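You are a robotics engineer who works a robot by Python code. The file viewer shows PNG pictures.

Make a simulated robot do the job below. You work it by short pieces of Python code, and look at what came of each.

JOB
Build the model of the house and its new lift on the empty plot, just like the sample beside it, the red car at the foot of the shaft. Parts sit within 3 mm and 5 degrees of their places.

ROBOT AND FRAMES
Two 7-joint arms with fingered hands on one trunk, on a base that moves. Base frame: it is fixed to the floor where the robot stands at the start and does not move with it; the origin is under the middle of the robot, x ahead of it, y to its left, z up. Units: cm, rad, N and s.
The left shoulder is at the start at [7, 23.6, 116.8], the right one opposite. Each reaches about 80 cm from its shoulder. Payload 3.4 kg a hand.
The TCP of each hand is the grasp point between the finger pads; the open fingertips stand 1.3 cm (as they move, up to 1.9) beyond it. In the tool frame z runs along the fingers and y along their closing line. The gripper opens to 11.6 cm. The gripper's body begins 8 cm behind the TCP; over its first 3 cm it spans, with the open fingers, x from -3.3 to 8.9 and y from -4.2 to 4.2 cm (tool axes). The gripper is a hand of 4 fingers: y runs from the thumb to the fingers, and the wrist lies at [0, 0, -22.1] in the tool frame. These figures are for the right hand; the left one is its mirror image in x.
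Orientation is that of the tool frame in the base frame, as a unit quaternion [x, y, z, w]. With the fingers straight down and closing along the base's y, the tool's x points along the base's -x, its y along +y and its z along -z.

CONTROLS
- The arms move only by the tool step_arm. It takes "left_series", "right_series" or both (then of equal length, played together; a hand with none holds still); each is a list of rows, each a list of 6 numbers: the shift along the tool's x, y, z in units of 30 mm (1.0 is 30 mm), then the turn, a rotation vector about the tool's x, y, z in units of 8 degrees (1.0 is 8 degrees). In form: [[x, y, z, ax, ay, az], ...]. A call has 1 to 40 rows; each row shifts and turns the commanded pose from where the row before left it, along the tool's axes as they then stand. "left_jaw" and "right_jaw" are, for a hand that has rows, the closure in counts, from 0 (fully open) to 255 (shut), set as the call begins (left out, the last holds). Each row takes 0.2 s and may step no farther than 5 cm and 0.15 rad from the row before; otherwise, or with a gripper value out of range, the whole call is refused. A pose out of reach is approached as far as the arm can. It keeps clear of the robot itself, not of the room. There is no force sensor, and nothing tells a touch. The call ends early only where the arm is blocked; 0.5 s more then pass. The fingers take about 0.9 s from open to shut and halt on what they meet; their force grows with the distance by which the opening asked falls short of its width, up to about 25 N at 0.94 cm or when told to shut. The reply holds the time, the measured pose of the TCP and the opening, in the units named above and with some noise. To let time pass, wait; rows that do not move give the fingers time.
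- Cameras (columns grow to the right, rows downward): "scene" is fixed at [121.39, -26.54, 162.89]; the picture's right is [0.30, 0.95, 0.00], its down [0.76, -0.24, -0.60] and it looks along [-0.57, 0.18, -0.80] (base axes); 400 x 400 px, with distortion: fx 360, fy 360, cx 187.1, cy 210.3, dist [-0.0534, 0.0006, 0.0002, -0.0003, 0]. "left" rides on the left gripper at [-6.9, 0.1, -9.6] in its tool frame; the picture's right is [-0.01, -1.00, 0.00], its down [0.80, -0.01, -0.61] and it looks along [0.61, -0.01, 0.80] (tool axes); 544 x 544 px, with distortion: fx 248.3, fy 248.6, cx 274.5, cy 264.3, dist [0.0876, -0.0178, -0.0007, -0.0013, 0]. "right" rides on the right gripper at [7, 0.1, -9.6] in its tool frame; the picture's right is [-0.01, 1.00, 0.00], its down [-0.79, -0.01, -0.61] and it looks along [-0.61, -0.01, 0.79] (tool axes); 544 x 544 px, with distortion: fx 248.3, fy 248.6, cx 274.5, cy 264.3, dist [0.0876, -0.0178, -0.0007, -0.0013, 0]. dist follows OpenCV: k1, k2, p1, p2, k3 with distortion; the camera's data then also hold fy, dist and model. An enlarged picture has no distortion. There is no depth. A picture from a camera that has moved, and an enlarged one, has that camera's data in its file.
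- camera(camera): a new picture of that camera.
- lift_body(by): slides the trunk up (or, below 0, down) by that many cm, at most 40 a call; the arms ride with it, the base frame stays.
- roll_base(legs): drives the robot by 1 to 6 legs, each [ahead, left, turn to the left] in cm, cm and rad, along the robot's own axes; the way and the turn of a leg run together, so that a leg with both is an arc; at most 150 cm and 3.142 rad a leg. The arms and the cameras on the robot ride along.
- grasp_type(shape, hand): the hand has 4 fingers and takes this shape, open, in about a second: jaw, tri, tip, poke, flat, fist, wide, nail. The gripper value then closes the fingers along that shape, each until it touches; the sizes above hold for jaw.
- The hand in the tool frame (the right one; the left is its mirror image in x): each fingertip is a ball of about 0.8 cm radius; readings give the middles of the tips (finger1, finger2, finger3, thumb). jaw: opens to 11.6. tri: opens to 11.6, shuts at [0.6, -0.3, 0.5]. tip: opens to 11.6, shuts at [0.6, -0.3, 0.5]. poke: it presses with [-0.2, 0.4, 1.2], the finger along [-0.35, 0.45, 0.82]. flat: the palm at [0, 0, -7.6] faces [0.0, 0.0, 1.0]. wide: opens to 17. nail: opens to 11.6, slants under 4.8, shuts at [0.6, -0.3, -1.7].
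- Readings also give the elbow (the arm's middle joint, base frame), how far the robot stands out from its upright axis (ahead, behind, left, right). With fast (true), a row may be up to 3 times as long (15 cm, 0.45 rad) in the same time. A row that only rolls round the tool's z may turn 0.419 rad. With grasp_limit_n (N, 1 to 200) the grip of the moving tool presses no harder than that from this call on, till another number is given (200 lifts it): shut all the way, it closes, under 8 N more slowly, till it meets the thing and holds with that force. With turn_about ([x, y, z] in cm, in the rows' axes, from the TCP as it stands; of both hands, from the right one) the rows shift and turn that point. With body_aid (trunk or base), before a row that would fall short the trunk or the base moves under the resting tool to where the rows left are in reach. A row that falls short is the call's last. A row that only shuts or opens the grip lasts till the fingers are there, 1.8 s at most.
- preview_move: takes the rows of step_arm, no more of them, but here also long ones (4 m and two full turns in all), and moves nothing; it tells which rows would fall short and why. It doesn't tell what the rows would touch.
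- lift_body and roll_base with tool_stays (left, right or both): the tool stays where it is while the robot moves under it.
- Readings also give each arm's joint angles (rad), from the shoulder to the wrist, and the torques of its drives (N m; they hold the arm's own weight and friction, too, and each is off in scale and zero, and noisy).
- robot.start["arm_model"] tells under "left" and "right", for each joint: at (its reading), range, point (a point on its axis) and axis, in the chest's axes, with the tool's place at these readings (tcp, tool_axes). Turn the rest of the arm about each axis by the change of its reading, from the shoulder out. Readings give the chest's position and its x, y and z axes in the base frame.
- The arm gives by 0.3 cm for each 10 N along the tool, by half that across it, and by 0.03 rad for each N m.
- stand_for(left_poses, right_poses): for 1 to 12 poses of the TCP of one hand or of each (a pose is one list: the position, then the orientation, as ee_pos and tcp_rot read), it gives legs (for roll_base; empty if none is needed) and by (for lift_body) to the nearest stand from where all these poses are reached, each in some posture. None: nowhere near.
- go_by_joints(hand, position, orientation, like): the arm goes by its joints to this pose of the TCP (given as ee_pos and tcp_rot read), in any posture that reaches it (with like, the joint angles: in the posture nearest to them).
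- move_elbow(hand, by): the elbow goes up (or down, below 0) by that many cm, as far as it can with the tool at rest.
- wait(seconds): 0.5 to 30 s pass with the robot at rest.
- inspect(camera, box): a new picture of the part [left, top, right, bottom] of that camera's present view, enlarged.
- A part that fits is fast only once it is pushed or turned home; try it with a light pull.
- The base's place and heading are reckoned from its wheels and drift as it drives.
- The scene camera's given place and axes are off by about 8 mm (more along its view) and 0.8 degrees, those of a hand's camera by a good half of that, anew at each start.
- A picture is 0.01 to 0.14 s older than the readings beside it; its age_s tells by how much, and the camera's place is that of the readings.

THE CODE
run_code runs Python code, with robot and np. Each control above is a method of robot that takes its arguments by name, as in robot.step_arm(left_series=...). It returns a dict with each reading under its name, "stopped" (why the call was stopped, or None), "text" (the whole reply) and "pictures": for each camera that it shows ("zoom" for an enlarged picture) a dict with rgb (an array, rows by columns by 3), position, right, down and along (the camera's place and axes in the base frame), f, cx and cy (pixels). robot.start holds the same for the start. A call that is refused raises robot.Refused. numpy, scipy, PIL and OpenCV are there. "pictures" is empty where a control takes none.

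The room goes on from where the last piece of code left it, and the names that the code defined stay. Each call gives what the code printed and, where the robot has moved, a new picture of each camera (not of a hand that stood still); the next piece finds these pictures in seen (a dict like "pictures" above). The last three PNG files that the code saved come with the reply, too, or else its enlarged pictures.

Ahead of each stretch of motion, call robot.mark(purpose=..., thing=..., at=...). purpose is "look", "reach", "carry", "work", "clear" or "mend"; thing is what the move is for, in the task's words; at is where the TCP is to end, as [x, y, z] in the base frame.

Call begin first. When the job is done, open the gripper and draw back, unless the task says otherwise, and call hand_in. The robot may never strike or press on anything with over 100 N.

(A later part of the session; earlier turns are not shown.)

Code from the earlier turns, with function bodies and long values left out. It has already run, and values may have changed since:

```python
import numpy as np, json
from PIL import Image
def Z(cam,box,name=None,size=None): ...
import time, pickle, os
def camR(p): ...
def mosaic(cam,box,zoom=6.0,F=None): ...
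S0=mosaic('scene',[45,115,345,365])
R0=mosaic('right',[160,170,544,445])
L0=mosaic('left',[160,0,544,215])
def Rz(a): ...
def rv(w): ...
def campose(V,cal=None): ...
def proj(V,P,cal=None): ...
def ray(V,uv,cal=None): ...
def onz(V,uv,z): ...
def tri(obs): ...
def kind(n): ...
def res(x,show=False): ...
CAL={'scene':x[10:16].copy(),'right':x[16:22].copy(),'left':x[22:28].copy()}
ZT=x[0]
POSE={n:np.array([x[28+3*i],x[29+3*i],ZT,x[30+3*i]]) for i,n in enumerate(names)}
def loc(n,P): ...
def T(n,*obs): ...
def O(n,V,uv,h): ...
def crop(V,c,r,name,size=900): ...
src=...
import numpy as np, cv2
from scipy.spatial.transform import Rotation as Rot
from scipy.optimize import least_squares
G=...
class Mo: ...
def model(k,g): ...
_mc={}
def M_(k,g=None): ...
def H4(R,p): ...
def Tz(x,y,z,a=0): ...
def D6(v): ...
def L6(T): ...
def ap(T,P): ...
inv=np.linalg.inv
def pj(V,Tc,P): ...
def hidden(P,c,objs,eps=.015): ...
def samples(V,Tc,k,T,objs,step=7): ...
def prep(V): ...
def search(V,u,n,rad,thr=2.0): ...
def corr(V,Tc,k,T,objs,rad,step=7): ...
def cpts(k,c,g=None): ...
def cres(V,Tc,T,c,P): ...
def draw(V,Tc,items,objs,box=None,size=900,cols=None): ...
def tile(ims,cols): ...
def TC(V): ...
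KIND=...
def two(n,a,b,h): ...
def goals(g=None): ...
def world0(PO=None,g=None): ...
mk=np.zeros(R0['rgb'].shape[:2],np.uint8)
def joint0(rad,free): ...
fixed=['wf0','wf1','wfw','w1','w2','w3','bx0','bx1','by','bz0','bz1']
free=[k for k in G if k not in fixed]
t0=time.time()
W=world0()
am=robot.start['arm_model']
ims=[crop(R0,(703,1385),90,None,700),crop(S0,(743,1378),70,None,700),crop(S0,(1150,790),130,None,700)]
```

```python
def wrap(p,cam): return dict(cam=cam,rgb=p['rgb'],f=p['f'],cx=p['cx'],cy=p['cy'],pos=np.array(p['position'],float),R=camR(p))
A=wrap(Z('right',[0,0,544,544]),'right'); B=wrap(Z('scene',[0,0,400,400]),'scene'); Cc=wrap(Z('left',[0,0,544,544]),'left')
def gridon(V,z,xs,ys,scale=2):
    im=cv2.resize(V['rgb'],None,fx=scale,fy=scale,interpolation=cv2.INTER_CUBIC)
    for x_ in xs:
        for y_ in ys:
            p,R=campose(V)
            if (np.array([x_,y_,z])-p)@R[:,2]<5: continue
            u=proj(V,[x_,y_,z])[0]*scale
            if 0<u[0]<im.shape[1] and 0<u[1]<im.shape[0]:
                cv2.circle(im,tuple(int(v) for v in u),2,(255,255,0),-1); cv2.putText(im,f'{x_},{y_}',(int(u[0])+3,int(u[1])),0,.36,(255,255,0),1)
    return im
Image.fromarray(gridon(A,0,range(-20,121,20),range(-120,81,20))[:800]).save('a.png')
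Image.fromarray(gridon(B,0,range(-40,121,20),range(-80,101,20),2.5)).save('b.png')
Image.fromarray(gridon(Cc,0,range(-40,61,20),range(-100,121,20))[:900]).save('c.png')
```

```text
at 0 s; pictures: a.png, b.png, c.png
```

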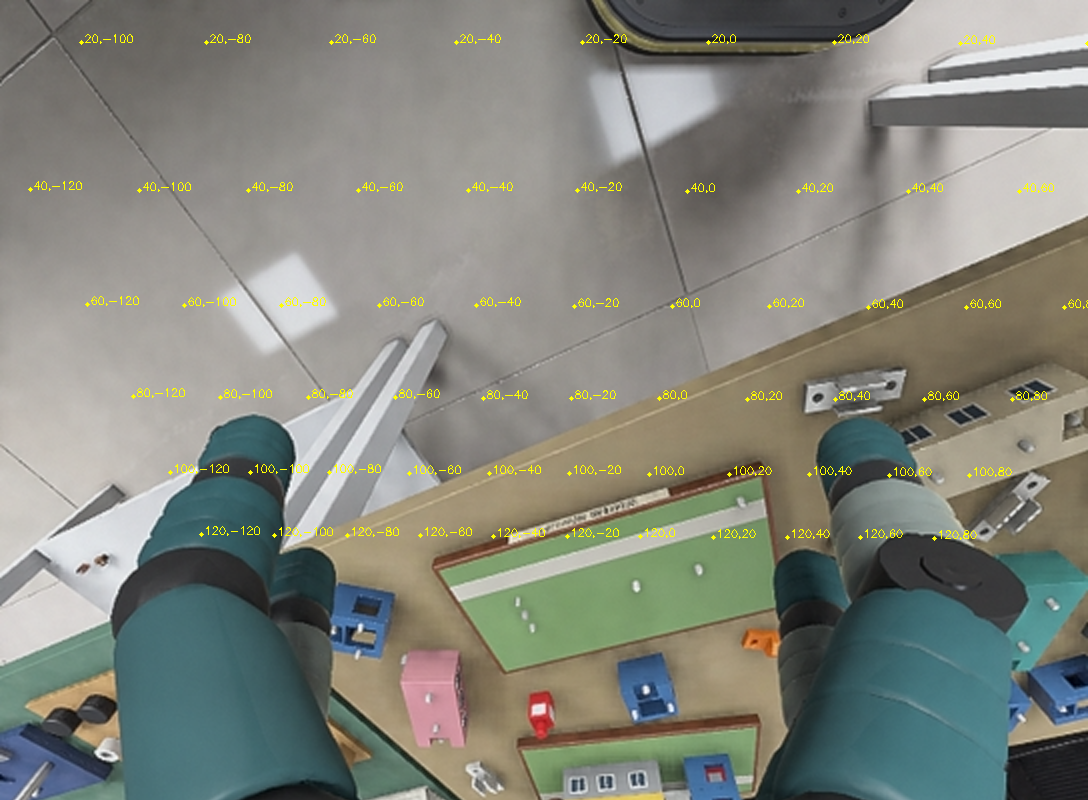

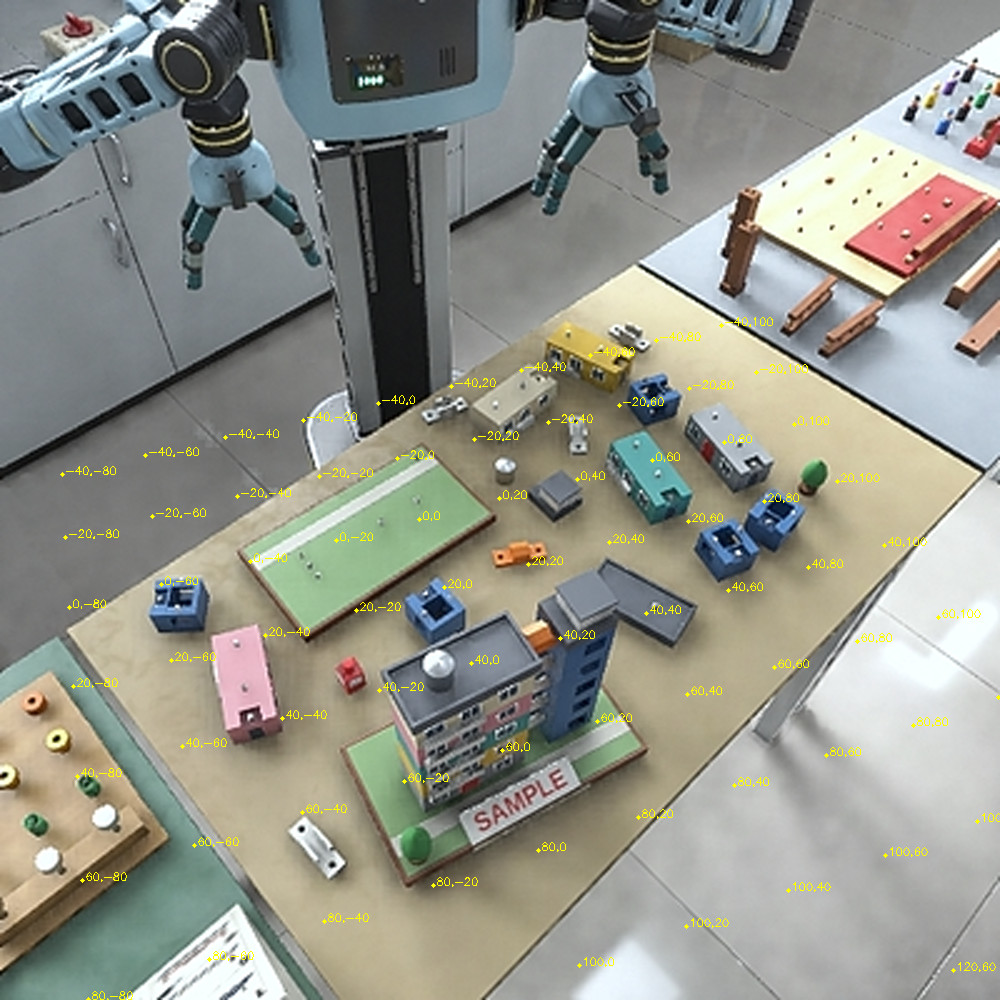

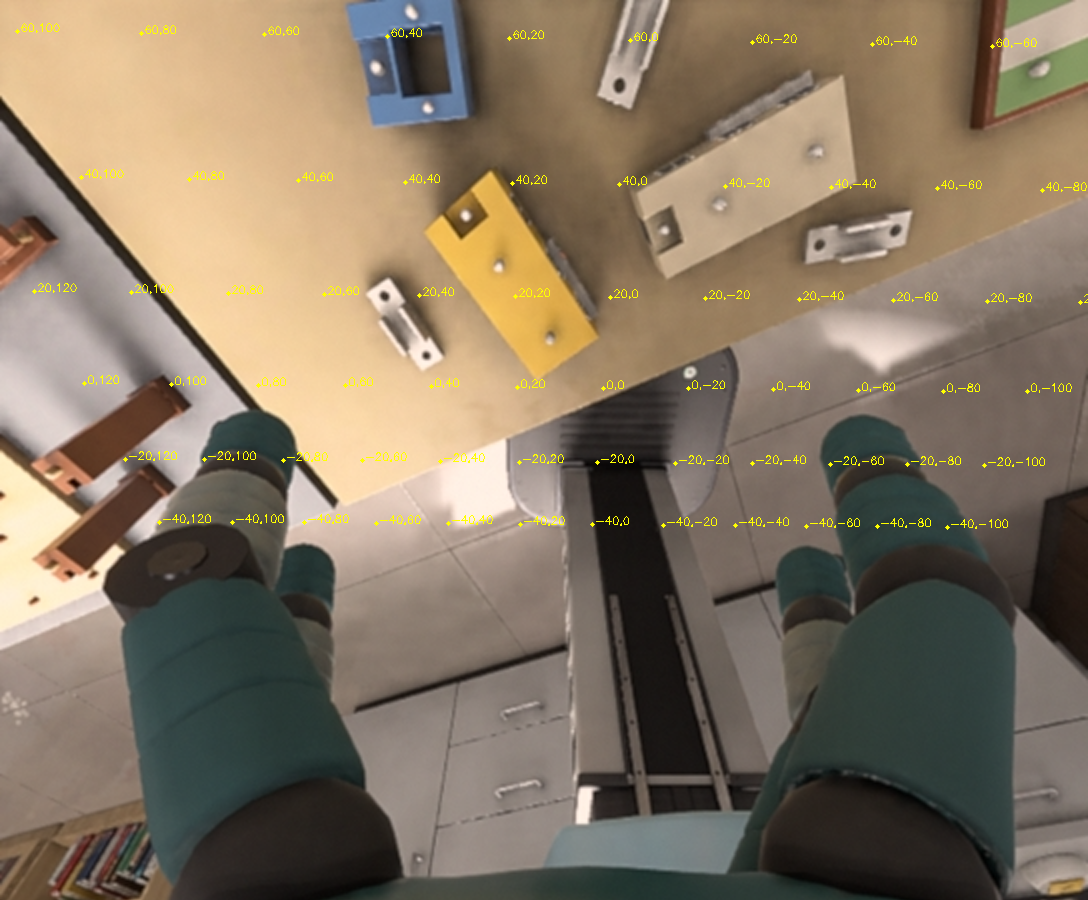

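```python
AM={h:{k:np.array(v) for k,v in am[h].items()} for h in('left','right')}
def rodr(a,t):
    K=np.array([[0,-a[2],a[1]],[a[2],0,-a[0]],[-a[1],a[0],0]]); return np.eye(3)+np.sin(t)*K+(1-np.cos(t))*K@K
def fk(h,q):
    m=AM[h]; R=np.eye(3); p=np.zeros(3); P=[];A=[]
    for i in range(7):
        a=m['axis'][i]/np.linalg.norm(m['axis'][i]); P.append(R@m['point'][i]+p); A.append(R@a)
        Ri=rodr(a,q[i]-m['at'][i]); p=p+R@(m['point'][i]-Ri@m['point'][i]); R=R@Ri
    return H4(R@m['tool_axes'].T,R@m['tcp']+p),np.array(P),np.array(A)
def ik(h,Tg,q0,it=60,j7free=True):
    q=np.array(q0,float); lo,hi=AM[h]['range'].T.copy()
    if j7free: lo[6],hi[6]=-20,20
    mid=(lo+hi)/2; hw=(hi-lo)/2
    for _ in range(it):
        T_,P,A=fk(h,q); e=np.r_[(Tg[:3,3]-T_[:3,3])/30,Rot.from_matrix(Tg[:3,:3]@T_[:3,:3].T).as_rotvec()]
        J=np.vstack([np.cross(A,T_[:3,3]-P).T/30,A.T]); Jp=J.T@inv(J@J.T+1e-4*np.eye(6))
        dq=Jp@e+(np.eye(7)-Jp@J)@(-.5*((q-mid)/hw)**5)
        q=np.clip(q+dq*min(1,.3/np.abs(dq).max()),lo,hi)
    T_,P,A=fk(h,q)
    return q,np.linalg.norm(Tg[:3,3]-T_[:3,3]),np.minimum(q-lo,hi-q),P
def down(x,y,z,psi):
    "fingers down; tool x points along heading psi"
    c,s=np.cos(psi),np.sin(psi); return H4(np.array([[c,s,0],[s,-c,0],[0,0,-1.]]),[x,y,z])
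Tp=Tz(*POSE['plot']); GO=[(k,Tp@T_) for k,T_ in goals()]
def test(u0,v0,hd,zc,items):
    a=np.radians(25); C=Tz(u0*np.cos(a)-v0*np.sin(a),u0*np.sin(a)+v0*np.cos(a),zc,hd); print('stand',C[:3,3],hd)
    for nm,h,p,psi in items:
        q,e,mg,P=ik(h,inv(C)@down(*p,psi),AM[h]['at'])
        print(f'{nm:9s}{h:6s} psi {np.degrees(psi):7.1f} err {e:.2f} q',q.round(2),'margin',mg[:6].min().round(2),mg[:6].argmin(),'elbow',ap(C,P[3]).round(0))
items=[]
for n in ['grey','yellow','teal','beige','shC','shD','shE','b1','b2','b3','roof','cap','tank','tree','ob']: items.append((n,'left',[*POSE[n][:2],83],POSE[n][3]))
for n in ['pink','shA','shB','b4','car','ob']: items.append((n,'right',[*POSE[n][:2],83],POSE[n][3]))
for h in('left','right'):
    for j in (0,1):
        for z in(85,108): items.append(('put'+str(j)+'_'+str(z),h,[*GO[j][1][:2,3],z],POSE['plot'][3]))
test(22,-33,np.radians(25),122,items)
```

```text
stand [ 33.885 -20.611 122.   ] 0.4363323129985824
grey     left   psi     7.5 err 0.00 q [ 1.1   1.06 -1.5   1.7  -1.85  1.26  1.94] margin 0.74 5 elbow [ 33.  30. 115.]
yellow   left   psi    36.2 err 0.00 q [ 0.28  1.64 -1.11  2.5  -2.25  1.06 -3.45] margin 0.02 3 elbow [ 20.  29. 122.]
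teal     left   psi     5.8 err 0.00 q [ 1.17  0.89 -1.63  1.87 -1.93  1.3   2.27] margin 0.65 3 elbow [ 38.  29. 114.]
beige    left   psi   117.5 err 0.00 q [ 0.87  1.05 -1.71  2.5  -2.38  1.43 -1.56] margin 0.01 3 elbow [ 32.  29. 111.]
shC      left   psi   -84.7 err 0.00 q [ 0.76  1.35 -1.31  2.16 -2.02  1.24  0.52] margin 0.35 3 elbow [ 25.  30. 116.]
shD      left   psi  -173.2 err 0.00 q [ 1.27  0.5  -1.64  1.18 -1.74  1.28 -1.18] margin 0.73 5 elbow [ 47.  24. 114.]
shE      left   psi   119.9 err 0.00 q [ 1.25  0.62 -1.6   1.13 -1.72  1.27 -2.52] margin 0.74 5 elbow [ 45.  26. 115.]
b1       left   psi   100.8 err 0.00 q [ 1.11  0.61 -2.08  2.51 -2.41  1.47 -1.35] margin 0.01 3 elbow [ 43.  25. 110.]
b2       left   psi    29.9 err 0.00 q [ 0.27  1.87 -1.15  2.36 -2.04  0.78 -3.85] margin 0.15 3 elbow [ 18.  28. 128.]
b3       left   psi   -16.8 err 0.00 q [ 0.97  1.08 -1.59  2.28 -2.15  1.35  2.11] margin 0.23 3 elbow [ 32.  30. 113.]
roof     left   psi  -142.7 err 0.00 q [ 1.29  0.25 -1.7   1.16 -1.75  1.29 -0.41] margin 0.65 1 elbow [ 52.  18. 114.]
cap      left   psi    19.9 err 0.00 q [ 1.22  0.66 -1.77  1.99 -2.    1.33  2.9 ] margin 0.52 3 elbow [ 44.  26. 114.]
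tank     left   psi     0.0 err 0.00 q [ 1.22  0.61 -1.85  2.16 -2.09  1.36  2.78] margin 0.36 3 elbow [ 45.  25. 113.]
tree     left   psi     0.0 err 0.00 q [ 1.22  0.76 -1.55  1.09 -1.69  1.26  1.48] margin 0.75 5 elbow [ 41.  28. 115.]
ob       left   psi    85.0 err 0.00 q [ 1.29  0.3  -1.8   1.68 -1.88  1.3  -2.21] margin 0.71 1 elbow [ 51.  20. 114.]
pink     right  psi     0.2 err 0.00 q [ 0.58  1.45 -1.16  2.21 -2.02  1.19 -0.31] margin 0.31 3 elbow [ 65. -62. 118.]
shA      right  psi    75.1 err 1.75 q [ 0.21  1.8  -1.18  2.51 -2.34  0.89  4.94] margin 0.0 3 elbow [ 62. -64. 126.]
shB      right  psi    19.7 err 0.00 q [ 1.22  0.71 -1.72  1.92 -1.96  1.32 -0.19] margin 0.59 3 elbow [ 76. -44. 114.]
b4       right  psi    27.0 err 0.00 q [ 1.13  1.02 -1.49  1.42 -1.76  1.25  5.1 ] margin 0.76 5 elbow [ 73. -52. 115.]
car      right  psi    15.3 err 0.00 q [ 1.05  1.07 -1.54  2.02 -1.99  1.3  -0.4 ] margin 0.49 3 elbow [ 72. -54. 114.]
ob       right  psi    85.0 err 0.00 q [ 1.3   0.26 -1.8   1.65 -1.87  1.3   5.13] margin 0.66 1 elbow [ 75. -32. 114.]
put0_85  left   psi   -69.3 err 0.00 q [ 1.34  0.01 -1.89  1.88 -1.89  1.34  1.86] margin 0.42 1 elbow [ 55.  13. 115.]
put0_108 left   psi   -69.3 err 0.00 q [ 2.07  0.06 -1.62  1.97 -1.11  1.37  1.77] margin 0.46 1 elbow [ 52.  13. 135.]
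put1_85  left   psi   -69.3 err 0.00 q [ 1.19 -0.34 -1.8   1.42 -1.91  1.43  1.76] margin 0.06 1 elbow [ 56.   3. 112.]
put1_108 left   psi   -69.3 err 0.00 q [ 2.06 -0.33 -1.61  1.52 -1.09  1.41  1.73] margin 0.07 1 elbow [ 55.   3. 134.]
put0_85  right  psi   -69.3 err 0.00 q [ 1.27  0.58 -1.9   2.3  -2.09  1.39  1.88] margin 0.21 3 elbow [ 76. -41. 114.]
put0_108 right  psi   -69.3 err 0.00 q [ 2.05  0.63 -1.62  2.41 -1.14  1.44  1.82] margin 0.1 3 elbow [ 75. -43. 133.]
put1_85  right  psi   -69.3 err 0.00 q [ 0.92  1.13 -1.63  2.5  -2.25  1.43  1.51] margin 0.01 3 elbow [ 70. -56. 113.]
put1_108 right  psi   -69.3 err 3.62 q [ 1.97  1.19 -1.54  2.51 -1.15  1.63  1.54] margin 0.0 3 elbow [ 71. -56. 127.]
at 0 s; pictures: none, as the robot has not moved
```

```python
items=[]
for n in ['yellow','beige','shD','shE','b1','roof','tree']: 
    for z in (82,92): items.append((n,'left',[*POSE[n][:2],z],POSE[n][3]))
for n in ['shA','b4']: 
    for z in (82,92): items.append((n,'right',[*POSE[n][:2],z],POSE[n][3]))
for h,j,zs in(('left',0,(85,108)),('left',1,(92,108)),('right',1,(85,94)),('right',0,(96,100)),('right',2,(86,106))):
    for z in zs: items.append(('put'+str(j)+'_'+str(z),h,[*GO[j][1][:2,3],z],POSE['plot'][3]))
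a=np.radians(25); out=[]
for u0 in(15,17,19):
  for v0 in(-33,-37,-41):
    for hd in(18,25):
      for zc in(118,122):
        C=Tz(u0*np.cos(a)-v0*np.sin(a),u0*np.sin(a)+v0*np.cos(a),zc,np.radians(hd)); w=[]
        for nm,h,p,psi in items:
            q,e,mg,P=ik(h,inv(C)@down(*p,psi),[1.1,.8,-1.6,1.8,-1.9,1.3,0],it=20); mg[3]=min(mg[3],(q[3]-.3)/2); w.append((mg[:6].min()-e,nm,h))
        w.sort(); out.append((w[0][0],u0,v0,hd,zc,[(round(float(a_),2),b_,c_[0]) for a_,b_,c_ in w[:4]]))
out.sort(reverse=True)
for o in out[:8]: print(o)
```

```text
(np.float64(-1.5672553349880882), 15, -33, 25, 122, [(-1.57, 'tree', 'l'), (-1.49, 'shA', 'r'), (-1.11, 'b1', 'l'), (-1.07, 'shE', 'l')])
(np.float64(-2.904284466087035), 15, -33, 25, 118, [(-2.9, 'shA', 'r'), (-2.5, 'b1', 'l'), (-0.62, 'tree', 'l'), (0.01, 'beige', 'l')])
(np.float64(-4.152590394802882), 15, -37, 25, 122, [(-4.15, 'b1', 'l'), (-3.11, 'shA', 'r'), (-2.44, 'tree', 'l'), (-1.33, 'shE', 'l')])
(np.float64(-4.229053269357397), 17, -33, 25, 122, [(-4.23, 'shA', 'r'), (-3.0, 'b1', 'l'), (-0.8, 'beige', 'l'), (-0.66, 'yellow', 'l')])
(np.float64(-4.649589130677798), 15, -33, 18, 122, [(-4.65, 'b1', 'l'), (-2.2, 'beige', 'l'), (-1.39, 'yellow', 'l'), (0.05, 'shA', 'r')])
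(np.float64(-5.572866672543365), 15, -37, 25, 118, [(-5.57, 'b1', 'l'), (-4.47, 'shA', 'r'), (-1.21, 'tree', 'l'), (-0.92, 'beige', 'l')])
(np.float64(-5.73896251091569), 17, -33, 25, 118, [(-5.74, 'shA', 'r'), (-4.49, 'b1', 'l'), (-2.09, 'beige', 'l'), (-2.02, 'yellow', 'l')])
(np.float64(-6.137323064570736), 15, -33, 18, 118, [(-6.14, 'b1', 'l'), (-3.47, 'beige', 'l'), (-2.85, 'yellow', 'l'), (-0.51, 'b1', 'l')])
at 0 s; pictures: none, as the robot has not moved
```

```python
for q4 in(.035,.3,.5,.7,1,2.2,2.4,2.513):
    q=AM['left']['at'].copy(); q[3]=q4; T_,P,A=fk('left',q); print(q4,np.linalg.norm(P[5]-P[1]).round(2),end='; ')
print()
def rep(u0,v0,hd):
    C=Tz(u0*np.cos(a)-v0*np.sin(a),u0*np.sin(a)+v0*np.cos(a),0,np.radians(hd)); print(u0,v0,hd,C[:2,3])
    for h,s_ in(('left',1),('right',-1)):
        sh=ap(C,[6.7,s_*23.6,0])[:2]
        print(' ',h,{n:int(round(np.linalg.norm(p[:2]-sh))) for n,p in {**POSE,'H':GO[0][1][:3,3],'S':GO[1][1][:3,3],'B':GO[2][1][:3,3]}.items() if np.linalg.norm(p[:2]-sh)<60})
rep(17,-33,25); rep(16,-30,25); rep(16,-28,20); rep(18,-36,30)
print(tri([(B,(385/2.5,138/2.5)),(Cc,(650/2,817/2))]), onz(B,(400/2.5,430/2.5),onz(B,(400/2.5,430/2.5),20)[2]))
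```

```text
0.035 57.79; 0.3 57.91; 0.5 57.33; 0.7 56.18; 1 53.41; 2.2 31.4; 2.4 26.4; 2.513 23.47; 
17 -33 25 [ 29.354 -22.724]
  left {'yellow': 22, 'beige': 21, 'teal': 40, 'grey': 44, 'shA': 58, 'shB': 51, 'shC': 33, 'shD': 53, 'shE': 54, 'plot': 41, 'b1': 20, 'b2': 26, 'b3': 29, 'ob': 43, 'cap': 37, 'roof': 53, 'car': 59, 'tank': 32, 'tree': 55, 'H': 39, 'S': 47, 'B': 44}
  right {'yellow': 57, 'beige': 45, 'teal': 59, 'pink': 31, 'shA': 19, 'shB': 39, 'plot': 27, 'splot': 52, 'b1': 36, 'b3': 51, 'b4': 49, 'ob': 44, 'cap': 48, 'roof': 58, 'car': 36, 'tank': 41, 'H': 29, 'S': 23, 'B': 25}
16 -30 25 [ 27.179 -20.427]
  left {'yellow': 22, 'beige': 24, 'teal': 42, 'grey': 45, 'shB': 54, 'shC': 33, 'shD': 55, 'shE': 55, 'plot': 44, 'b1': 23, 'b2': 25, 'b3': 31, 'ob': 46, 'cap': 39, 'roof': 55, 'tank': 34, 'tree': 55, 'H': 42, 'S': 50, 'B': 47}
  right {'yellow': 55, 'beige': 42, 'teal': 57, 'pink': 33, 'shA': 21, 'shB': 39, 'plot': 26, 'splot': 53, 'b1': 34, 'b3': 50, 'b4': 51, 'ob': 43, 'cap': 46, 'roof': 58, 'car': 37, 'tank': 40, 'H': 28, 'S': 24, 'B': 25}
16 -28 20 [ 26.334 -18.615]
  left {'yellow': 20, 'beige': 22, 'teal': 40, 'grey': 42, 'shB': 54, 'shC': 31, 'shD': 53, 'shE': 53, 'plot': 44, 'b1': 22, 'b2': 22, 'b3': 29, 'ob': 45, 'cap': 38, 'roof': 54, 'tank': 33, 'tree': 53, 'H': 42, 'S': 51, 'B': 47}
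  right {'yellow': 54, 'beige': 42, 'teal': 58, 'pink': 35, 'shA': 24, 'shB': 40, 'plot': 28, 'splot': 55, 'b1': 33, 'b3': 50, 'b4': 54, 'ob': 45, 'cap': 47, 'roof': 59, 'car': 40, 'tank': 41, 'H': 29, 'S': 26, 'B': 27}
18 -36 30 [ 31.528 -25.02 ]
  left {'yellow': 23, 'beige': 22, 'teal': 41, 'grey': 45, 'shA': 56, 'shB': 50, 'shC': 34, 'shD': 54, 'shE': 55, 'plot': 40, 'b1': 19, 'b2': 28, 'b3': 30, 'ob': 43, 'cap': 37, 'roof': 54, 'car': 58, 'tank': 32, 'tree': 56, 'H': 37, 'S': 46, 'B': 42}
  right {'yellow': 58, 'beige': 45, 'teal': 58, 'pink': 28, 'shA': 15, 'shB': 36, 'plot': 25, 'splot': 50, 'b1': 37, 'b3': 52, 'b4': 46, 'ob': 43, 'cap': 47, 'roof': 57, 'car': 33, 'tank': 41, 'H': 28, 'S': 21, 'B': 23}
[-10.787   1.613  89.814] [-10.646  -0.667  20.   ]
at 0 s; pictures: none, as the robot has not moved
```

```python
ST=robot.start
def Tof(r,h): return H4(Rot.from_quat(r[h+'_tcp_rot']).as_matrix(),np.array(r[h+'_ee_pos'],float))
th=np.radians(25)-0.002; d=Rz(-0.002)[:2,:2]@np.array([28.67-.29,-21.72+.05])
al=np.linalg.solve(np.array([[np.sin(th),-(1-np.cos(th))],[1-np.cos(th),np.sin(th)]])/th,d)
end=ap(Tz(28.67,-21.72,0,np.radians(25))@inv(Tz(.29,-.05,0,.002)),ST['right_ee_pos']); print(al,end)
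robot.mark(purpose='reach',thing='red car',at=[round(float(v),1) for v in end])
r=robot.roll_base(legs=[[float(al[0]),float(al[1]),float(th)]]); print(r['text']); LAST=r
for k,v in r['pictures'].items(): print(k,v['position'],v['along'])
```

```text
[ 23.171 -27.538] [ 72.972 -28.728 104.62 ]
time: 3.0
left_ee_pos: [60.97, 9.05, 108.67]
left_tcp_rot: [-0.218, 0.976, 0.0, 0.0]
left_width: 11.6
left_shape: jaw
left_fingertips: [[-1.88, 6.66, 0.51], [1.87, 6.59, 0.5], [1.93, -6.63, 0.51], [-1.92, -6.65, 0.55]]
left_joint angles: [1.55, 0.688, -1.1, 1.881, -1.44, 2.011, -0.351]
left_joint torques: [16.92, 1.4, 9.1, -1.37, -0.1, 0.05, -0.14]
left_elbow: [39.15, 26.22, 117.9]
right_ee_pos: [73.58, -28.73, 104.51]
right_tcp_rot: [-0.218, 0.976, -0.001, -0.001]
right_width: 11.62
right_shape: jaw
right_fingertips: [[1.89, 6.53, 0.53], [-1.87, 6.62, 0.57], [-1.93, -6.58, 0.44], [1.89, -6.59, 0.49]]
right_joint angles: [1.203, 1.11, -0.813, 2.182, -1.457, 2.009, 2.606]
right_joint torques: [10.31, 2.66, 6.1, -0.32, -0.17, -0.03, 0.15]
right_elbow: [67.96, -55.8, 113.56]
trunk travel left (down, up): [-67.5, 26.5]
robot x, y, heading: [29.12, -21.69, 0.443]
stands out: [51.7, 26.3, 46.2, 54.6]
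chest position: [29.23, -21.71, 116.87]
chest axes: [[0.9048, 0.4257, -0.0022], [-0.4257, 0.9048, 0.0002], [0.002, 0.0008, 1.0]]
at 3 s; pictures: scene, right, left
```

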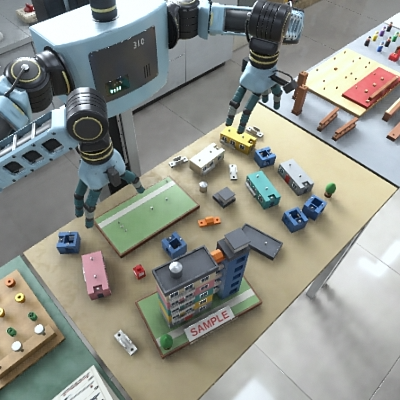

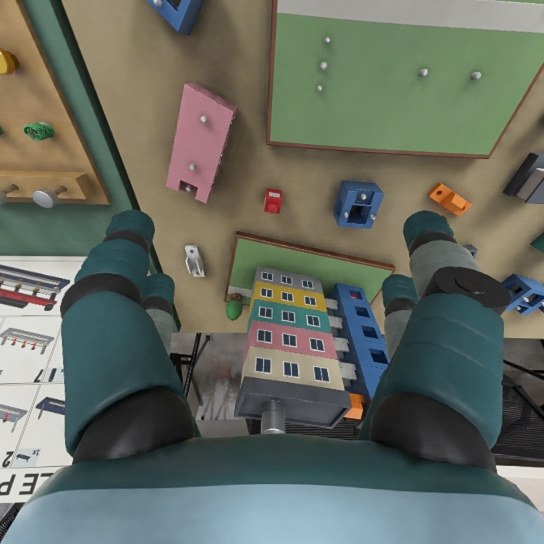

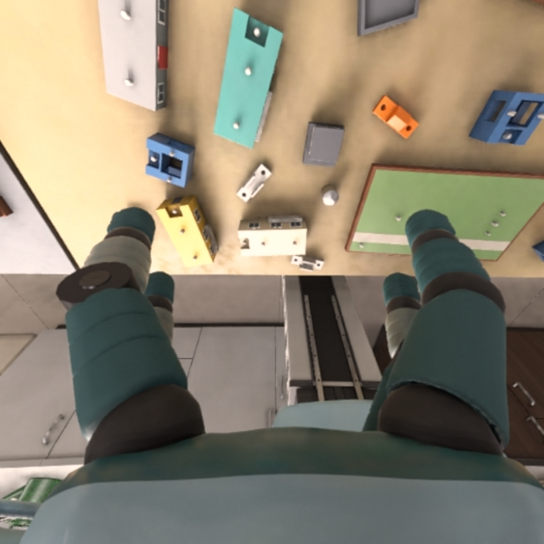

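```python
for i in range(3):
    c=robot.camera(camera='right'); print(c['text'],list(c.keys()),c['pictures']['right']['position'],c['pictures']['right']['along'])
for h in('left','right'):
    for rr in(robot.start,LAST):
        p=rr['pictures'][h] if rr['pictures'] else seen[h]
        X=inv(Tof(rr,h))@H4(camR(p),p['position']); print(h,X[:3,3],np.degrees(Rot.from_matrix(X[:3,:3]).as_rotvec()))
R1=mosaic('right',[130,0,544,440]); L1=mosaic('left',[90,0,544,275]); S1=mosaic('scene',[60,140,160,240])
print(R1['pos'],L1['pos'])
im=Image.fromarray(R1['rgb']); im.thumbnail((1500,1500)); im.save('a.png')
Image.fromarray(S1['rgb']).save('b.png')
```

```text
taken ['stopped', 'text', 'taken', 'pictures'] [ 67.23 -31.59 114.16] [ 0.55   0.253 -0.796]
taken ['stopped', 'text', 'taken', 'pictures'] [ 67.23 -31.59 114.16] [ 0.55   0.253 -0.796]
taken ['stopped', 'text', 'taken', 'pictures'] [ 67.23 -31.59 114.16] [ 0.55   0.253 -0.796]
left [-6.921 -0.07  -9.694] [-29.154  29.333 -86.992]
left [-6.823  0.151 -9.53 ] [-29.292  29.465 -87.081]
right [ 7.099 -0.01  -9.506] [-29.186 -29.388  86.976]
right [ 6.986  0.099 -9.634] [-29.251 -29.401  87.016]
[ 67.23 -31.59 114.16] [ 67.08  12.09 118.2 ]
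at 3 s; pictures: a.png, b.png
```

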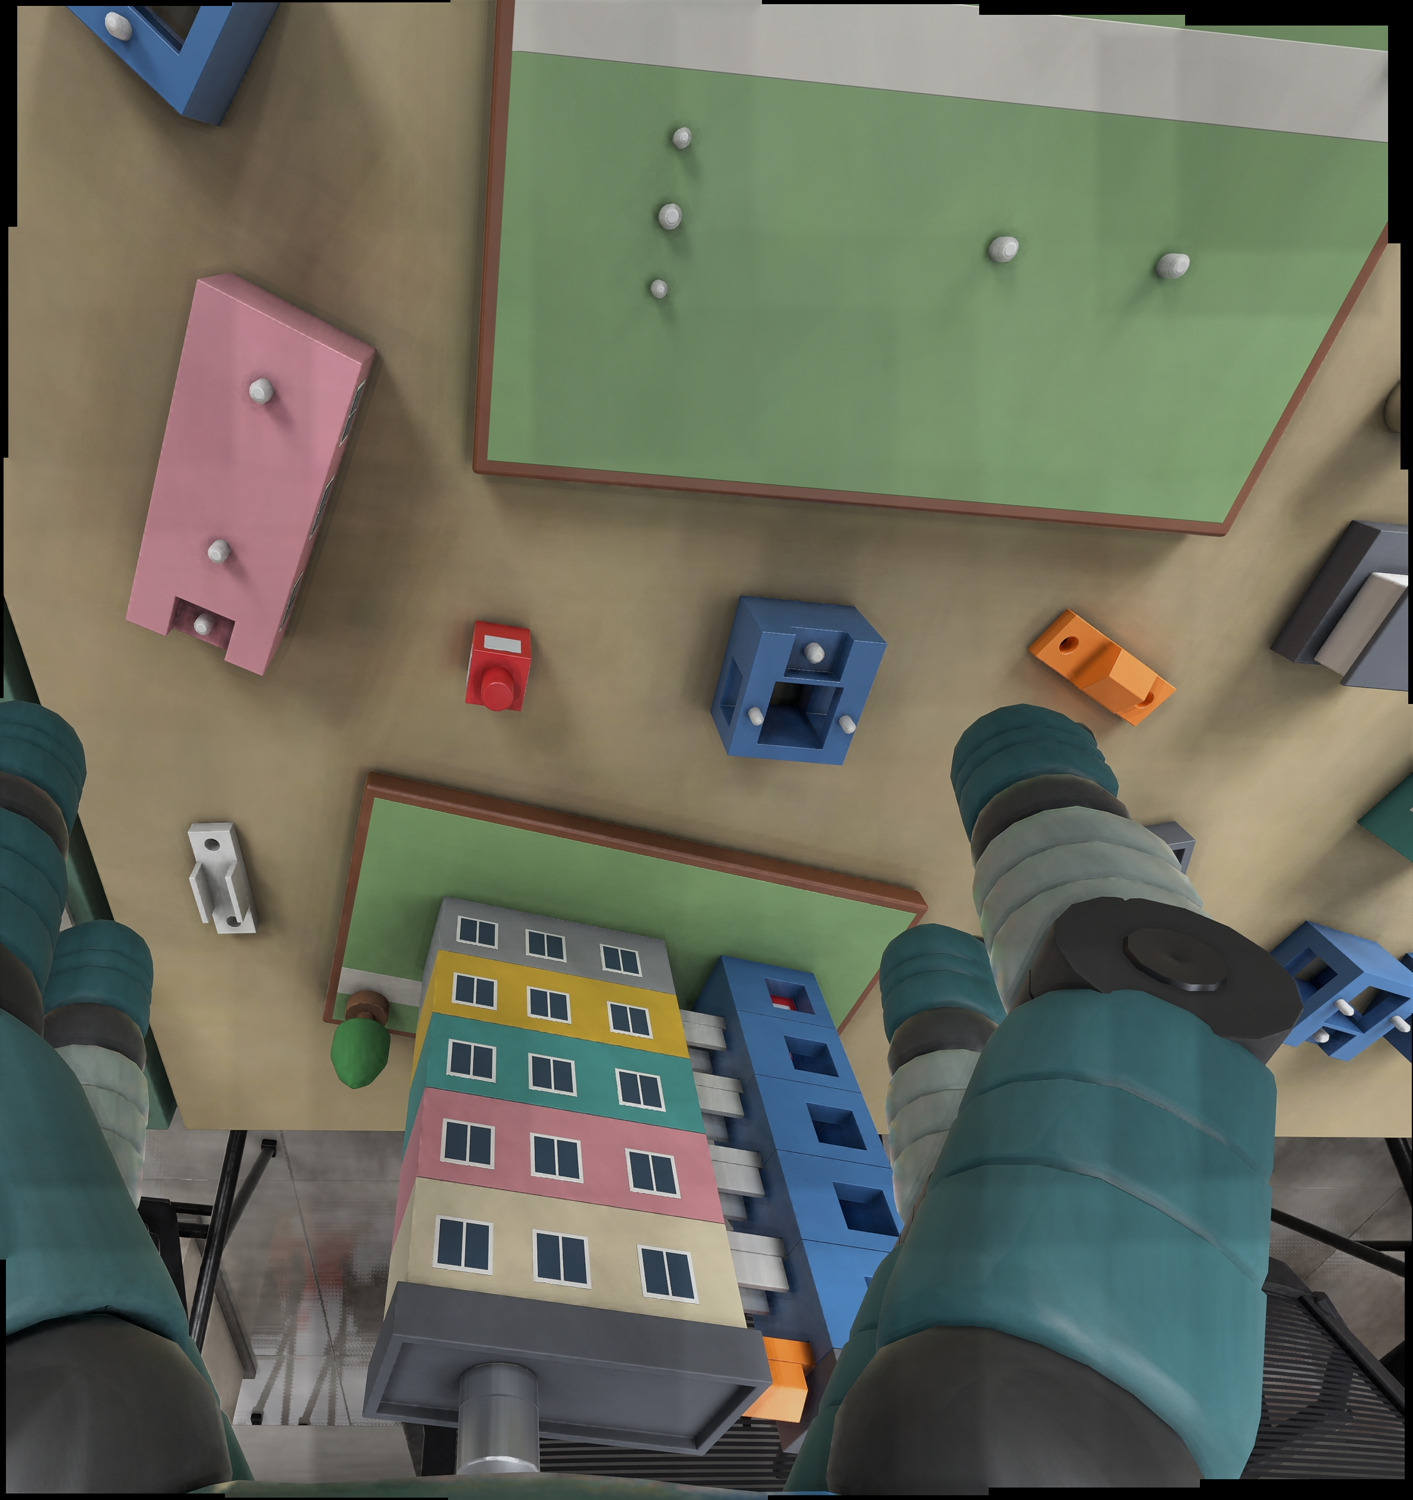

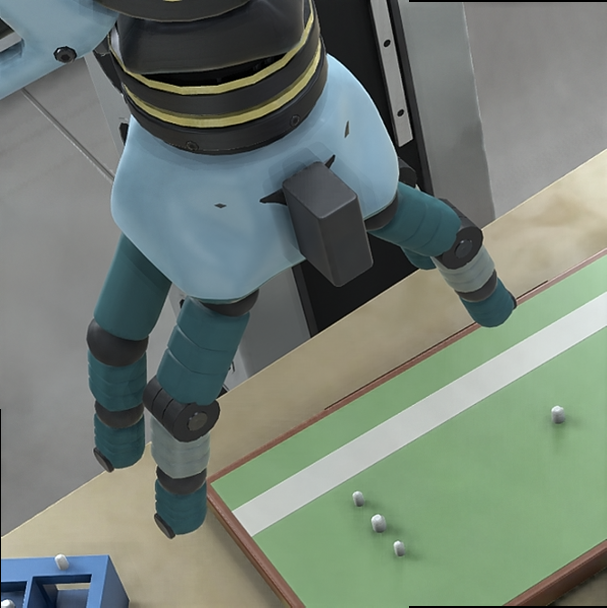

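```python
src2=r'''
X={}; BL={}; FAC={}; VW={}
def upd(T,d):
    o=T.copy(); o[:3,:3]=Rot.from_rotvec(d[3:]).as_matrix()@T[:3,:3]; o[:3,3]+=d[:3]; return o
def fac(name,vs,fn): FAC[name]=(vs,fn)
def solve(free=None,shape=(),it=5,c0=1.0,blocks=None,ssig=.15,cov=False):
    free=list(X) if free is None else list(free); ix={v:6*i for i,v in enumerate(free)}; n6=6*len(free); n=n6+len(shape)
    g0=np.array([G[k] for k in shape])
    bl=[b for kk,b in BL.items() if (blocks is None or kk in blocks) and (shape or b['cam'] in ix or b['obj'] in ix)]
    for _ in range(it):
        A=np.zeros((n,n)); bb=np.zeros(n); dS={}
        if shape:
            for k in {b['kind'] for b in bl}:
                S=M_(k).S; dS[k]=[]
                for j,s in enumerate(shape):
                    g=dict(G); g[s]+=1e-3; d=(model(k,g).S-S)/1e-3
                    if np.abs(d).max()>1e-9: dS[k].append((n6+j,d))
        for b in bl:
            c=b['c']; Tc=X[b['cam']]; To=X[b['obj']]; P=ap(To,cpts(b['kind'],c)); q=(P-Tc[:3,3])@Tc[:3,:3]; f,cx,cy=b['K']
            r=((f*q[:,:2]/q[:,2:]+[cx,cy]-c['q'])*c['n']).sum(1); b['r']=r
            g=(np.c_[c['n'],-(c['n']*q[:,:2]).sum(1)/q[:,2]]*(f/q[:,2:]))@Tc[:3,:3].T
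            J=[];id_=[]
            if b['obj'] in ix: J+=[g,np.cross(P-To[:3,3],g)]; id_+=range(ix[b['obj']],ix[b['obj']]+6)
            if b['cam'] in ix: J+=[-g,-np.cross(P-Tc[:3,3],g)]; id_+=range(ix[b['cam']],ix[b['cam']]+6)
            if shape:
                gl=g@To[:3,:3]
                for j,d in dS[b['kind']]:
                    d=d[c['I']]; J.append((gl*(d[:,0]+(d[:,1]-d[:,0])*c['t'][:,None])).sum(1,keepdims=True)); id_.append(j)
            if not J: continue
            sp=.35+.012*f/np.median(q[:,2])
            J=np.hstack(J); w=c['w']**2/(1+(r/(c0*sp*1.4))**2)/(sp**2*max(1,len(r)/50))
            A[np.ix_(id_,id_)]+=J.T@(J*w[:,None]); bb[id_]+=J.T@(w*r)
        for vs,fn in FAC.values():
            if not any(v in ix for v in vs): continue
            a=[X[v] for v in vs]; r=fn(*a); J=[];id_=[]
            for i,v in enumerate(vs):
                if v not in ix: continue
                for j in range(6):
                    d=np.zeros(6); d[j]=1e-5; a2=list(a); a2[i]=upd(a[i],d); J.append((fn(*a2)-r)/1e-5); id_.append(ix[v]+j)
            J=np.array(J).T; A[np.ix_(id_,id_)]+=J.T@J; bb[id_]+=J.T@r
        if shape:
            A[n6:,n6:]+=np.eye(len(shape))/ssig**2; bb[n6:]+=(np.array([G[k] for k in shape])-g0)/ssig**2
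        A+=np.diag(np.r_[np.tile([.2,.2,.2,5,5,5],len(free)),np.zeros(len(shape))])
        d=-np.linalg.solve(A,bb)
        for v in free: X[v]=upd(X[v],d[ix[v]:ix[v]+6])
        for j,s in enumerate(shape): G[s]+=float(d[n6+j])
        if np.abs(d).max()<2e-4: break
    if cov:
        sd=np.sqrt(np.diag(inv(A))); return {**{v:sd[ix[v]:ix[v]+6] for v in free},**dict(zip(shape,sd[n6:]))}
def kd(v): return KIND[v.split('@')[0]]
def match(vid,objs,rad,occl=None,step=None):
    V=VW[vid]; W=[(kd(o),X[o]) for o in (occl or objs)]
    for o in objs:
        c=corr(V,X[V['var']],kd(o),X[o],W,rad,step or 7)
        if c and len(c['I'])>=8: BL[(vid,o)]=dict(cam=V['var'],obj=o,kind=kd(o),c=c,K=(V['f'],V['cx'],V['cy']))
        else: BL.pop((vid,o),None)
def ontable(v,fixyaw=False):
    fac('t:'+v,[v,'table'],lambda T,Tt:np.array([(T[2,3]-Tt[2,3])/.005,T[0,2]/5e-4,T[1,2]/5e-4,T[1,0]/.01*fixyaw]))
def fingermask(V,h,tips,grow=0):
    Tt=inv(NOMC[h]@X['cal:'+h]); mk=np.zeros(V['rgb'].shape[:2],np.uint8)
    def ball(p,r):
        q=ap(Tt,p); d=np.linalg.norm(q); a=q/d; e1=np.cross(a,[0,1,.1]); e1/=np.linalg.norm(e1); e2=np.cross(a,e1); s=min(r/d,.9)
        t=np.arange(20)*np.pi/10; D=a*np.sqrt(1-s*s)+s*(np.cos(t)[:,None]*e1+np.sin(t)[:,None]*e2); D[:,2]=np.maximum(D[:,2],.05)
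        cv2.fillConvexPoly(mk,np.clip(V['f']*D[:,:2]/D[:,2:]+[V['cx'],V['cy']],-2e4,2e4).astype(np.int32),1)
    for ch in chains(h,tips):
        for (p,r),(p2,r2) in zip(ch,ch[1:]):
            for t in np.linspace(0,1,7): ball(p+(p2-p)*t,r+(r2-r)*t+grow)
    mk[int(V['cy']+V['f']*.64):]=1
    mk|=cv2.dilate((V['rgb'].sum(2)==0).astype(np.uint8),np.ones((15,15)))
    return mk>0
def chains(h,tips):
    out=[]; sx=1 if h=='right' else -1
    for t,(bx,by) in zip(np.array(tips,float),((1.9,1),(-1.9,1),(-1.9,-1),(1.9,-1))):
        b=np.array([bx*sx,by*2.6,-7.6]); d=t-b; Ln=np.linalg.norm(d); o=np.array([0,by,0.]); o=o-d*(o@d)/Ln**2; o/=np.linalg.norm(o)
        bu=np.sqrt(max(9.25**2-Ln**2,0))*.42
        out.append([(t,.86),(b+d*.78+o*bu*.65,.9),(b+d*.48+o*bu,1.15),(b,1.2)])
    return out
'''
open('fg.py','w').write(src2); exec(src2)
NOMC={}
for h in('left','right'):
    Xs=[inv(Tof(rr,h))@H4(V['R'],V['pos']) for rr,V in((robot.start,{'left':L0,'right':R0}[h]),(LAST,{'left':L1,'right':R1}[h]))]
    NOMC[h]=H4(Rot.from_matrix([t[:3,:3] for t in Xs]).mean().as_matrix(),[-6.9,.1,-9.6] if h=='left' else [7.0,.1,-9.6])
    X['cal:'+h]=D6(CAL[h]); fac('cal:'+h,['cal:'+h],lambda T:L6(T)/[.3,.3,.4,.006,.006,.006])
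G.update(ry1=-3.13,E1=1.9,Er1=.75,E2=2.9,Er2=1.42,E3=4.3,Er3=1.15,E4=5.9,MH2=2.9,MH3=3.13,Mr=1.83,wz0=.9,wz1=2.8,FH=1.42,TH2=3.3)
X['table']=Tz(0,0,POSE['plot'][2]); fac('table',['table'],lambda T:L6(T)*[100,100,0,1e3,1e3,1e3])
X['odo0']=np.eye(4); fac('odo0',['odo0'],lambda T:L6(T)/[1.5,1.5,.01,2e-4,2e-4,.02])
X['scene']=TC(S0); _Sn=H4(S0['R'],S0['pos']); fac('scene',['scene','odo0'],lambda T,O:L6(inv(O@_Sn)@T)/[.5,.5,1,.008,.008,.008])
CUR={}
for n in POSE: X[n+'@0']=Tz(*POSE[n]); CUR[n]=n+'@0'; ontable(n+'@0',n in('tank','tree'))
GN=[f'{p}{i}' for i in range(5) for p in'HSB']+['roof','cap','tank','tree','car']
SAMP=[]
for j,(k,T_) in enumerate(goals()):
    nm='s_'+GN[j]; KIND[nm]=k; X[nm]=X['splot@0']@T_; SAMP.append(nm)
    fac(nm,[nm,'splot@0'],lambda T,P,T_=T_:L6(inv(P@T_)@T)/[.08,.08,.3,.001,.001,.003])
SIGC=np.array([.05,.05,.05,.002,.002,.002])
def addview(vid,V,rd=None,odo=False):
    VW[vid]=V; h=V['cam']
    if h=='scene': V['var']='scene'; return
    V['var']='cam:'+vid; N=H4(V['R'],V['pos']); X[V['var']]=N@X['cal:'+h]; V['N']=N; V['rd']={k:v for k,v in rd.items() if k!='pictures'}
    if odo: fac(V['var'],[V['var'],'cal:'+h,'odo0'],lambda T,C,O:L6(inv(O@N@C)@T)/SIGC)
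    else: fac(V['var'],[V['var'],'cal:'+h],lambda T,C:L6(inv(N@C)@T)/SIGC)
    V['mask']=fingermask(V,h,rd[h+'_fingertips'],.08)
addview('S0',S0); addview('R0',R0,robot.start,True); addview('L0',L0,robot.start,True); addview('R1',R1,LAST); addview('L1',L1,LAST)
def show(vid,objs,occl=None,box=None,size=1000,mask=True):
    V=VW[vid]; V2=dict(V)
    if mask and V.get('mask') is not None:
        im=V['rgb'].copy(); e=cv2.morphologyEx(V['mask'].astype(np.uint8),cv2.MORPH_GRADIENT,np.ones((3,3)))>0; im[e]=(255,255,0); V2['rgb']=im
    return draw(V2,X[V['var']],[(kd(o),X[o]) for o in objs],[(kd(o),X[o]) for o in (occl or ALL())],box=box,size=size)
def ALL(): return list(CUR.values())+SAMP
Image.fromarray(show('R1',ALL(),box=[0,0,*R1['rgb'].shape[1::-1]],size=1200)).save('a.png')
```

```text
at 3 s; pictures: a.png
```

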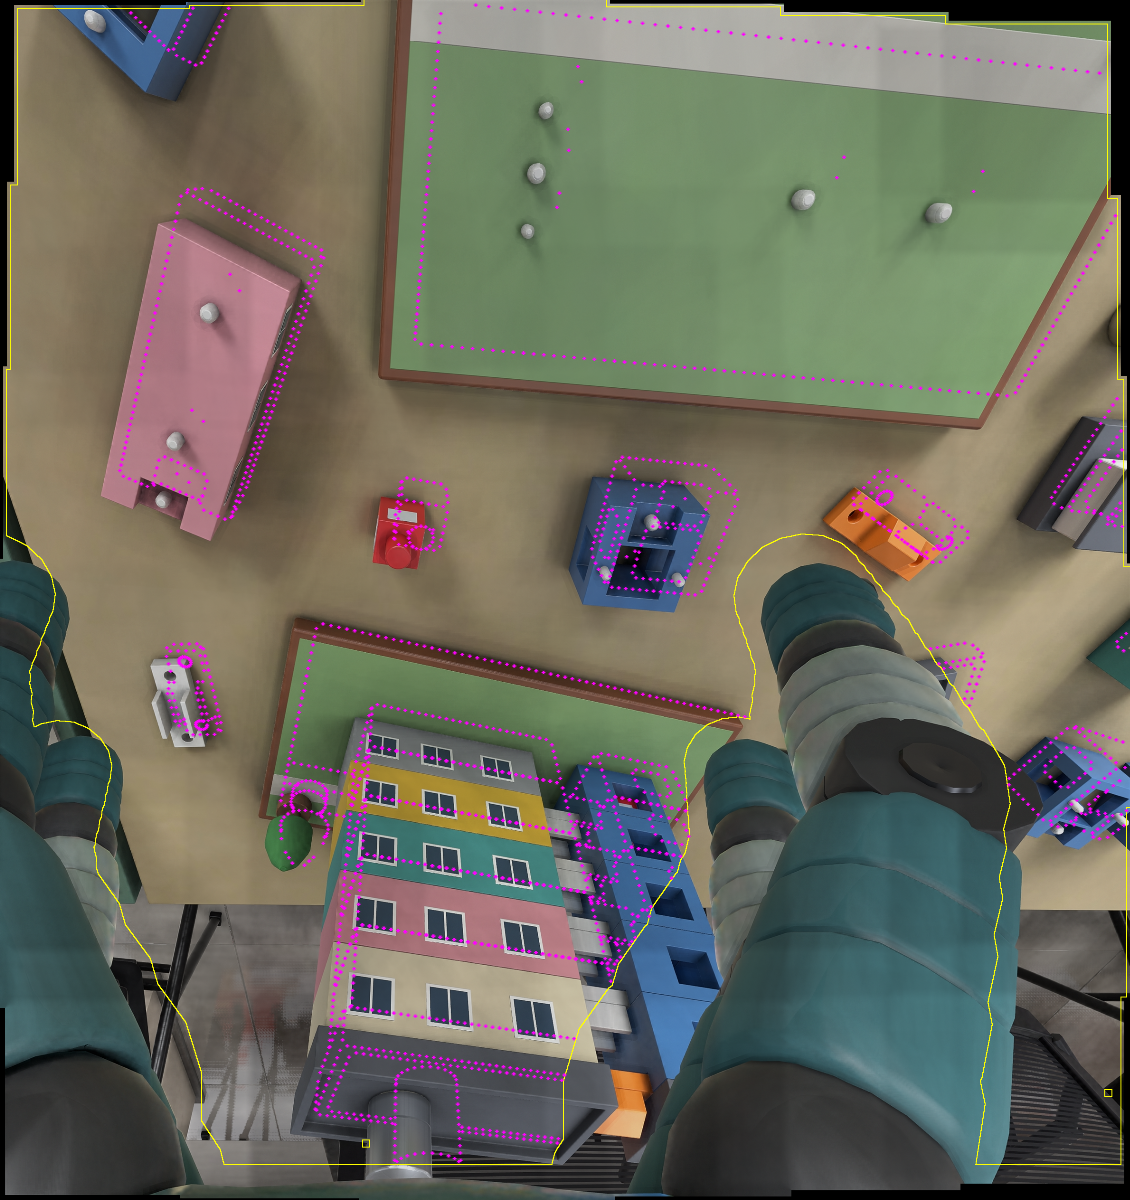

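```python
def small(V,s):
    key='sm%d'%s
    if key not in V:
        h,w=V['rgb'].shape[:2]; h-=h%s; w-=w%s
        V[key]=dict(V,rgb=cv2.resize(V['rgb'][:h,:w],(w//s,h//s),interpolation=cv2.INTER_AREA),f=V['f']/s,cx=(V['cx']+.5)/s-.5,cy=(V['cy']+.5)/s-.5,mask=None if V.get('mask') is None else V['mask'][s//2:h:s,s//2:w:s]); V[key].pop('sm',None)
    return V[key]
def match(vid,objs,rad,occl=None,step=7,s=1):
    V0=VW[vid]; V=V0 if s==1 else small(V0,s); W=[(kd(o),X[o]) for o in (occl or objs)]
    for o in objs:
        c=corr(V,X[V0['var']],kd(o),X[o],W,rad,step if s==1 else 4)
        if c and len(c['I'])>=8: BL[(vid,o)]=dict(cam=V0['var'],obj=o,kind=kd(o),c=c,K=(V['f'],V['cx'],V['cy']))
        else: BL.pop((vid,o),None)
for v in('S0','R0','L0'): match(v,ALL(),4)
solve(it=3)
for s_,rad in((8,9),(8,6),(4,6),(2,5),(1,5)):
    for v in('R1','L1'): match(v,[o for o in CUR.values()],rad,ALL(),s=s_)
    solve(it=5,c0=rad/2); print(s_,L6(X['odo0']))
SH=[k for k in G if k not in fixed+['TH2','E1','E2','E3','E4','Er1','Er2','Er3']]
for rad in(5,3):
    for v in VW: match(v,ALL(),rad)
    sd=solve(shape=SH,it=4,c0=rad/3,cov=True)
def report():
    print({k:round(float(G[k]),3) for k in SH}); print('table',X['table'][2,3].round(3),'odo',L6(X['odo0']))
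    for h in('left','right'): print(h,L6(X['cal:'+h]))
    for vid,V in VW.items():
        rs=[b['r'] for k,b in BL.items() if k[0]==vid and 'r' in b]
        print(vid,np.median(np.abs(np.concatenate(rs))).round(2) if rs else None,L6(inv(V['N']@X['cal:'+V['cam']])@inv(X['odo0'] if vid in('R0','L0') else np.eye(4))@X[V['var']])*[1,1,1,100,100,100] if 'N' in V else '')
report(); print(sd['table'][2],sd['cal:left'],sd['cal:right'],sd['L'])
Image.fromarray(show('L1',ALL(),box=[0,0,*L1['rgb'].shape[1::-1]],size=1800)).save('a.png')
```

```text
8 [ 1.158 -1.059  0.007 -0.     0.     0.01 ]
8 [ 1.196 -1.017  0.002 -0.     0.     0.009]
4 [ 1.081 -0.946 -0.001 -0.     0.     0.007]
2 [ 1.048 -0.858 -0.001 -0.     0.     0.006]
1 [ 1.044 -0.837 -0.001 -0.     0.     0.006]
{'L': 10.771, 'W': 4.881, 'H': 3.7, 'nx': 3.82, 'nw': 1.039, 'nd': 0.785, 'p1': -3.53, 'p2': 1.57, 'p3': 4.609, 'pr': 0.288, 'ph': 0.681, 'SL': 4.894, 'SW': 4.5, 'hc': 0.585, 'hw': 1.262, 'snx': -0.878, 'sp': 1.724, 'spr': 0.21, 'sp3': -1.66, 'sph': 0.741, 'wx': 1.035, 'wz0': 1.029, 'wz1': 2.976, 'PL': 25.509, 'PW': 13.736, 'PH': 1.582, 'hx': -3.437, 'sx': 7.376, 'tx': -11.096, 'ty': -5.386, 'ry0': -4.904, 'ry1': -3.148, 'BL': 5.966, 'BW': 1.9, 'BT': 0.717, 'bh': 2.257, 'bhr': 0.332, 'RL': 2.631, 'RH': 1.937, 'RT': 0.272, 'OL': 2.037, 'OH1': 1.574, 'OH2': 2.062, 'CW': 2.142, 'CH': 2.897, 'CKr': 0.574, 'CKH': 4.296, 'FL': 11.368, 'FW': 5.467, 'FH': 1.431, 'Fr': 0.367, 'Fz': 0.957, 'Fp': -1.947, 'MH': 1.34, 'Mc': 0.582, 'Mw': 1.633, 'Mr': 1.887, 'MH2': 3.194, 'MH3': 3.194, 'TR': 1.127, 'TH': 2.638, 'ER': 1.051, 'EH': 0.917}
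table 80.528 odo [ 1.035 -0.695 -0.001 -0.     0.     0.004]
left [ 0.106 -0.333 -0.42  -0.002  0.005  0.001]
right [ 0.148 -0.255 -0.346 -0.002  0.    -0.01 ]
S0 0.24 
R0 0.27 [-0.027 -0.001  0.003 -0.04  -0.085 -0.036]
L0 0.25 [-0.028 -0.013  0.013 -0.044 -0.04  -0.021]
R1 0.59 [ 0.032 -0.006 -0.009  0.015  0.088 -0.081]
L1 0.26 [ 0.031  0.004 -0.02   0.017  0.093  0.036]
0.1937083259941686 [0.172 0.186 0.199 0.001 0.002 0.003] [0.183 0.191 0.19  0.001 0.002 0.003] 0.017420917253572973
at 3 s; pictures: a.png
```

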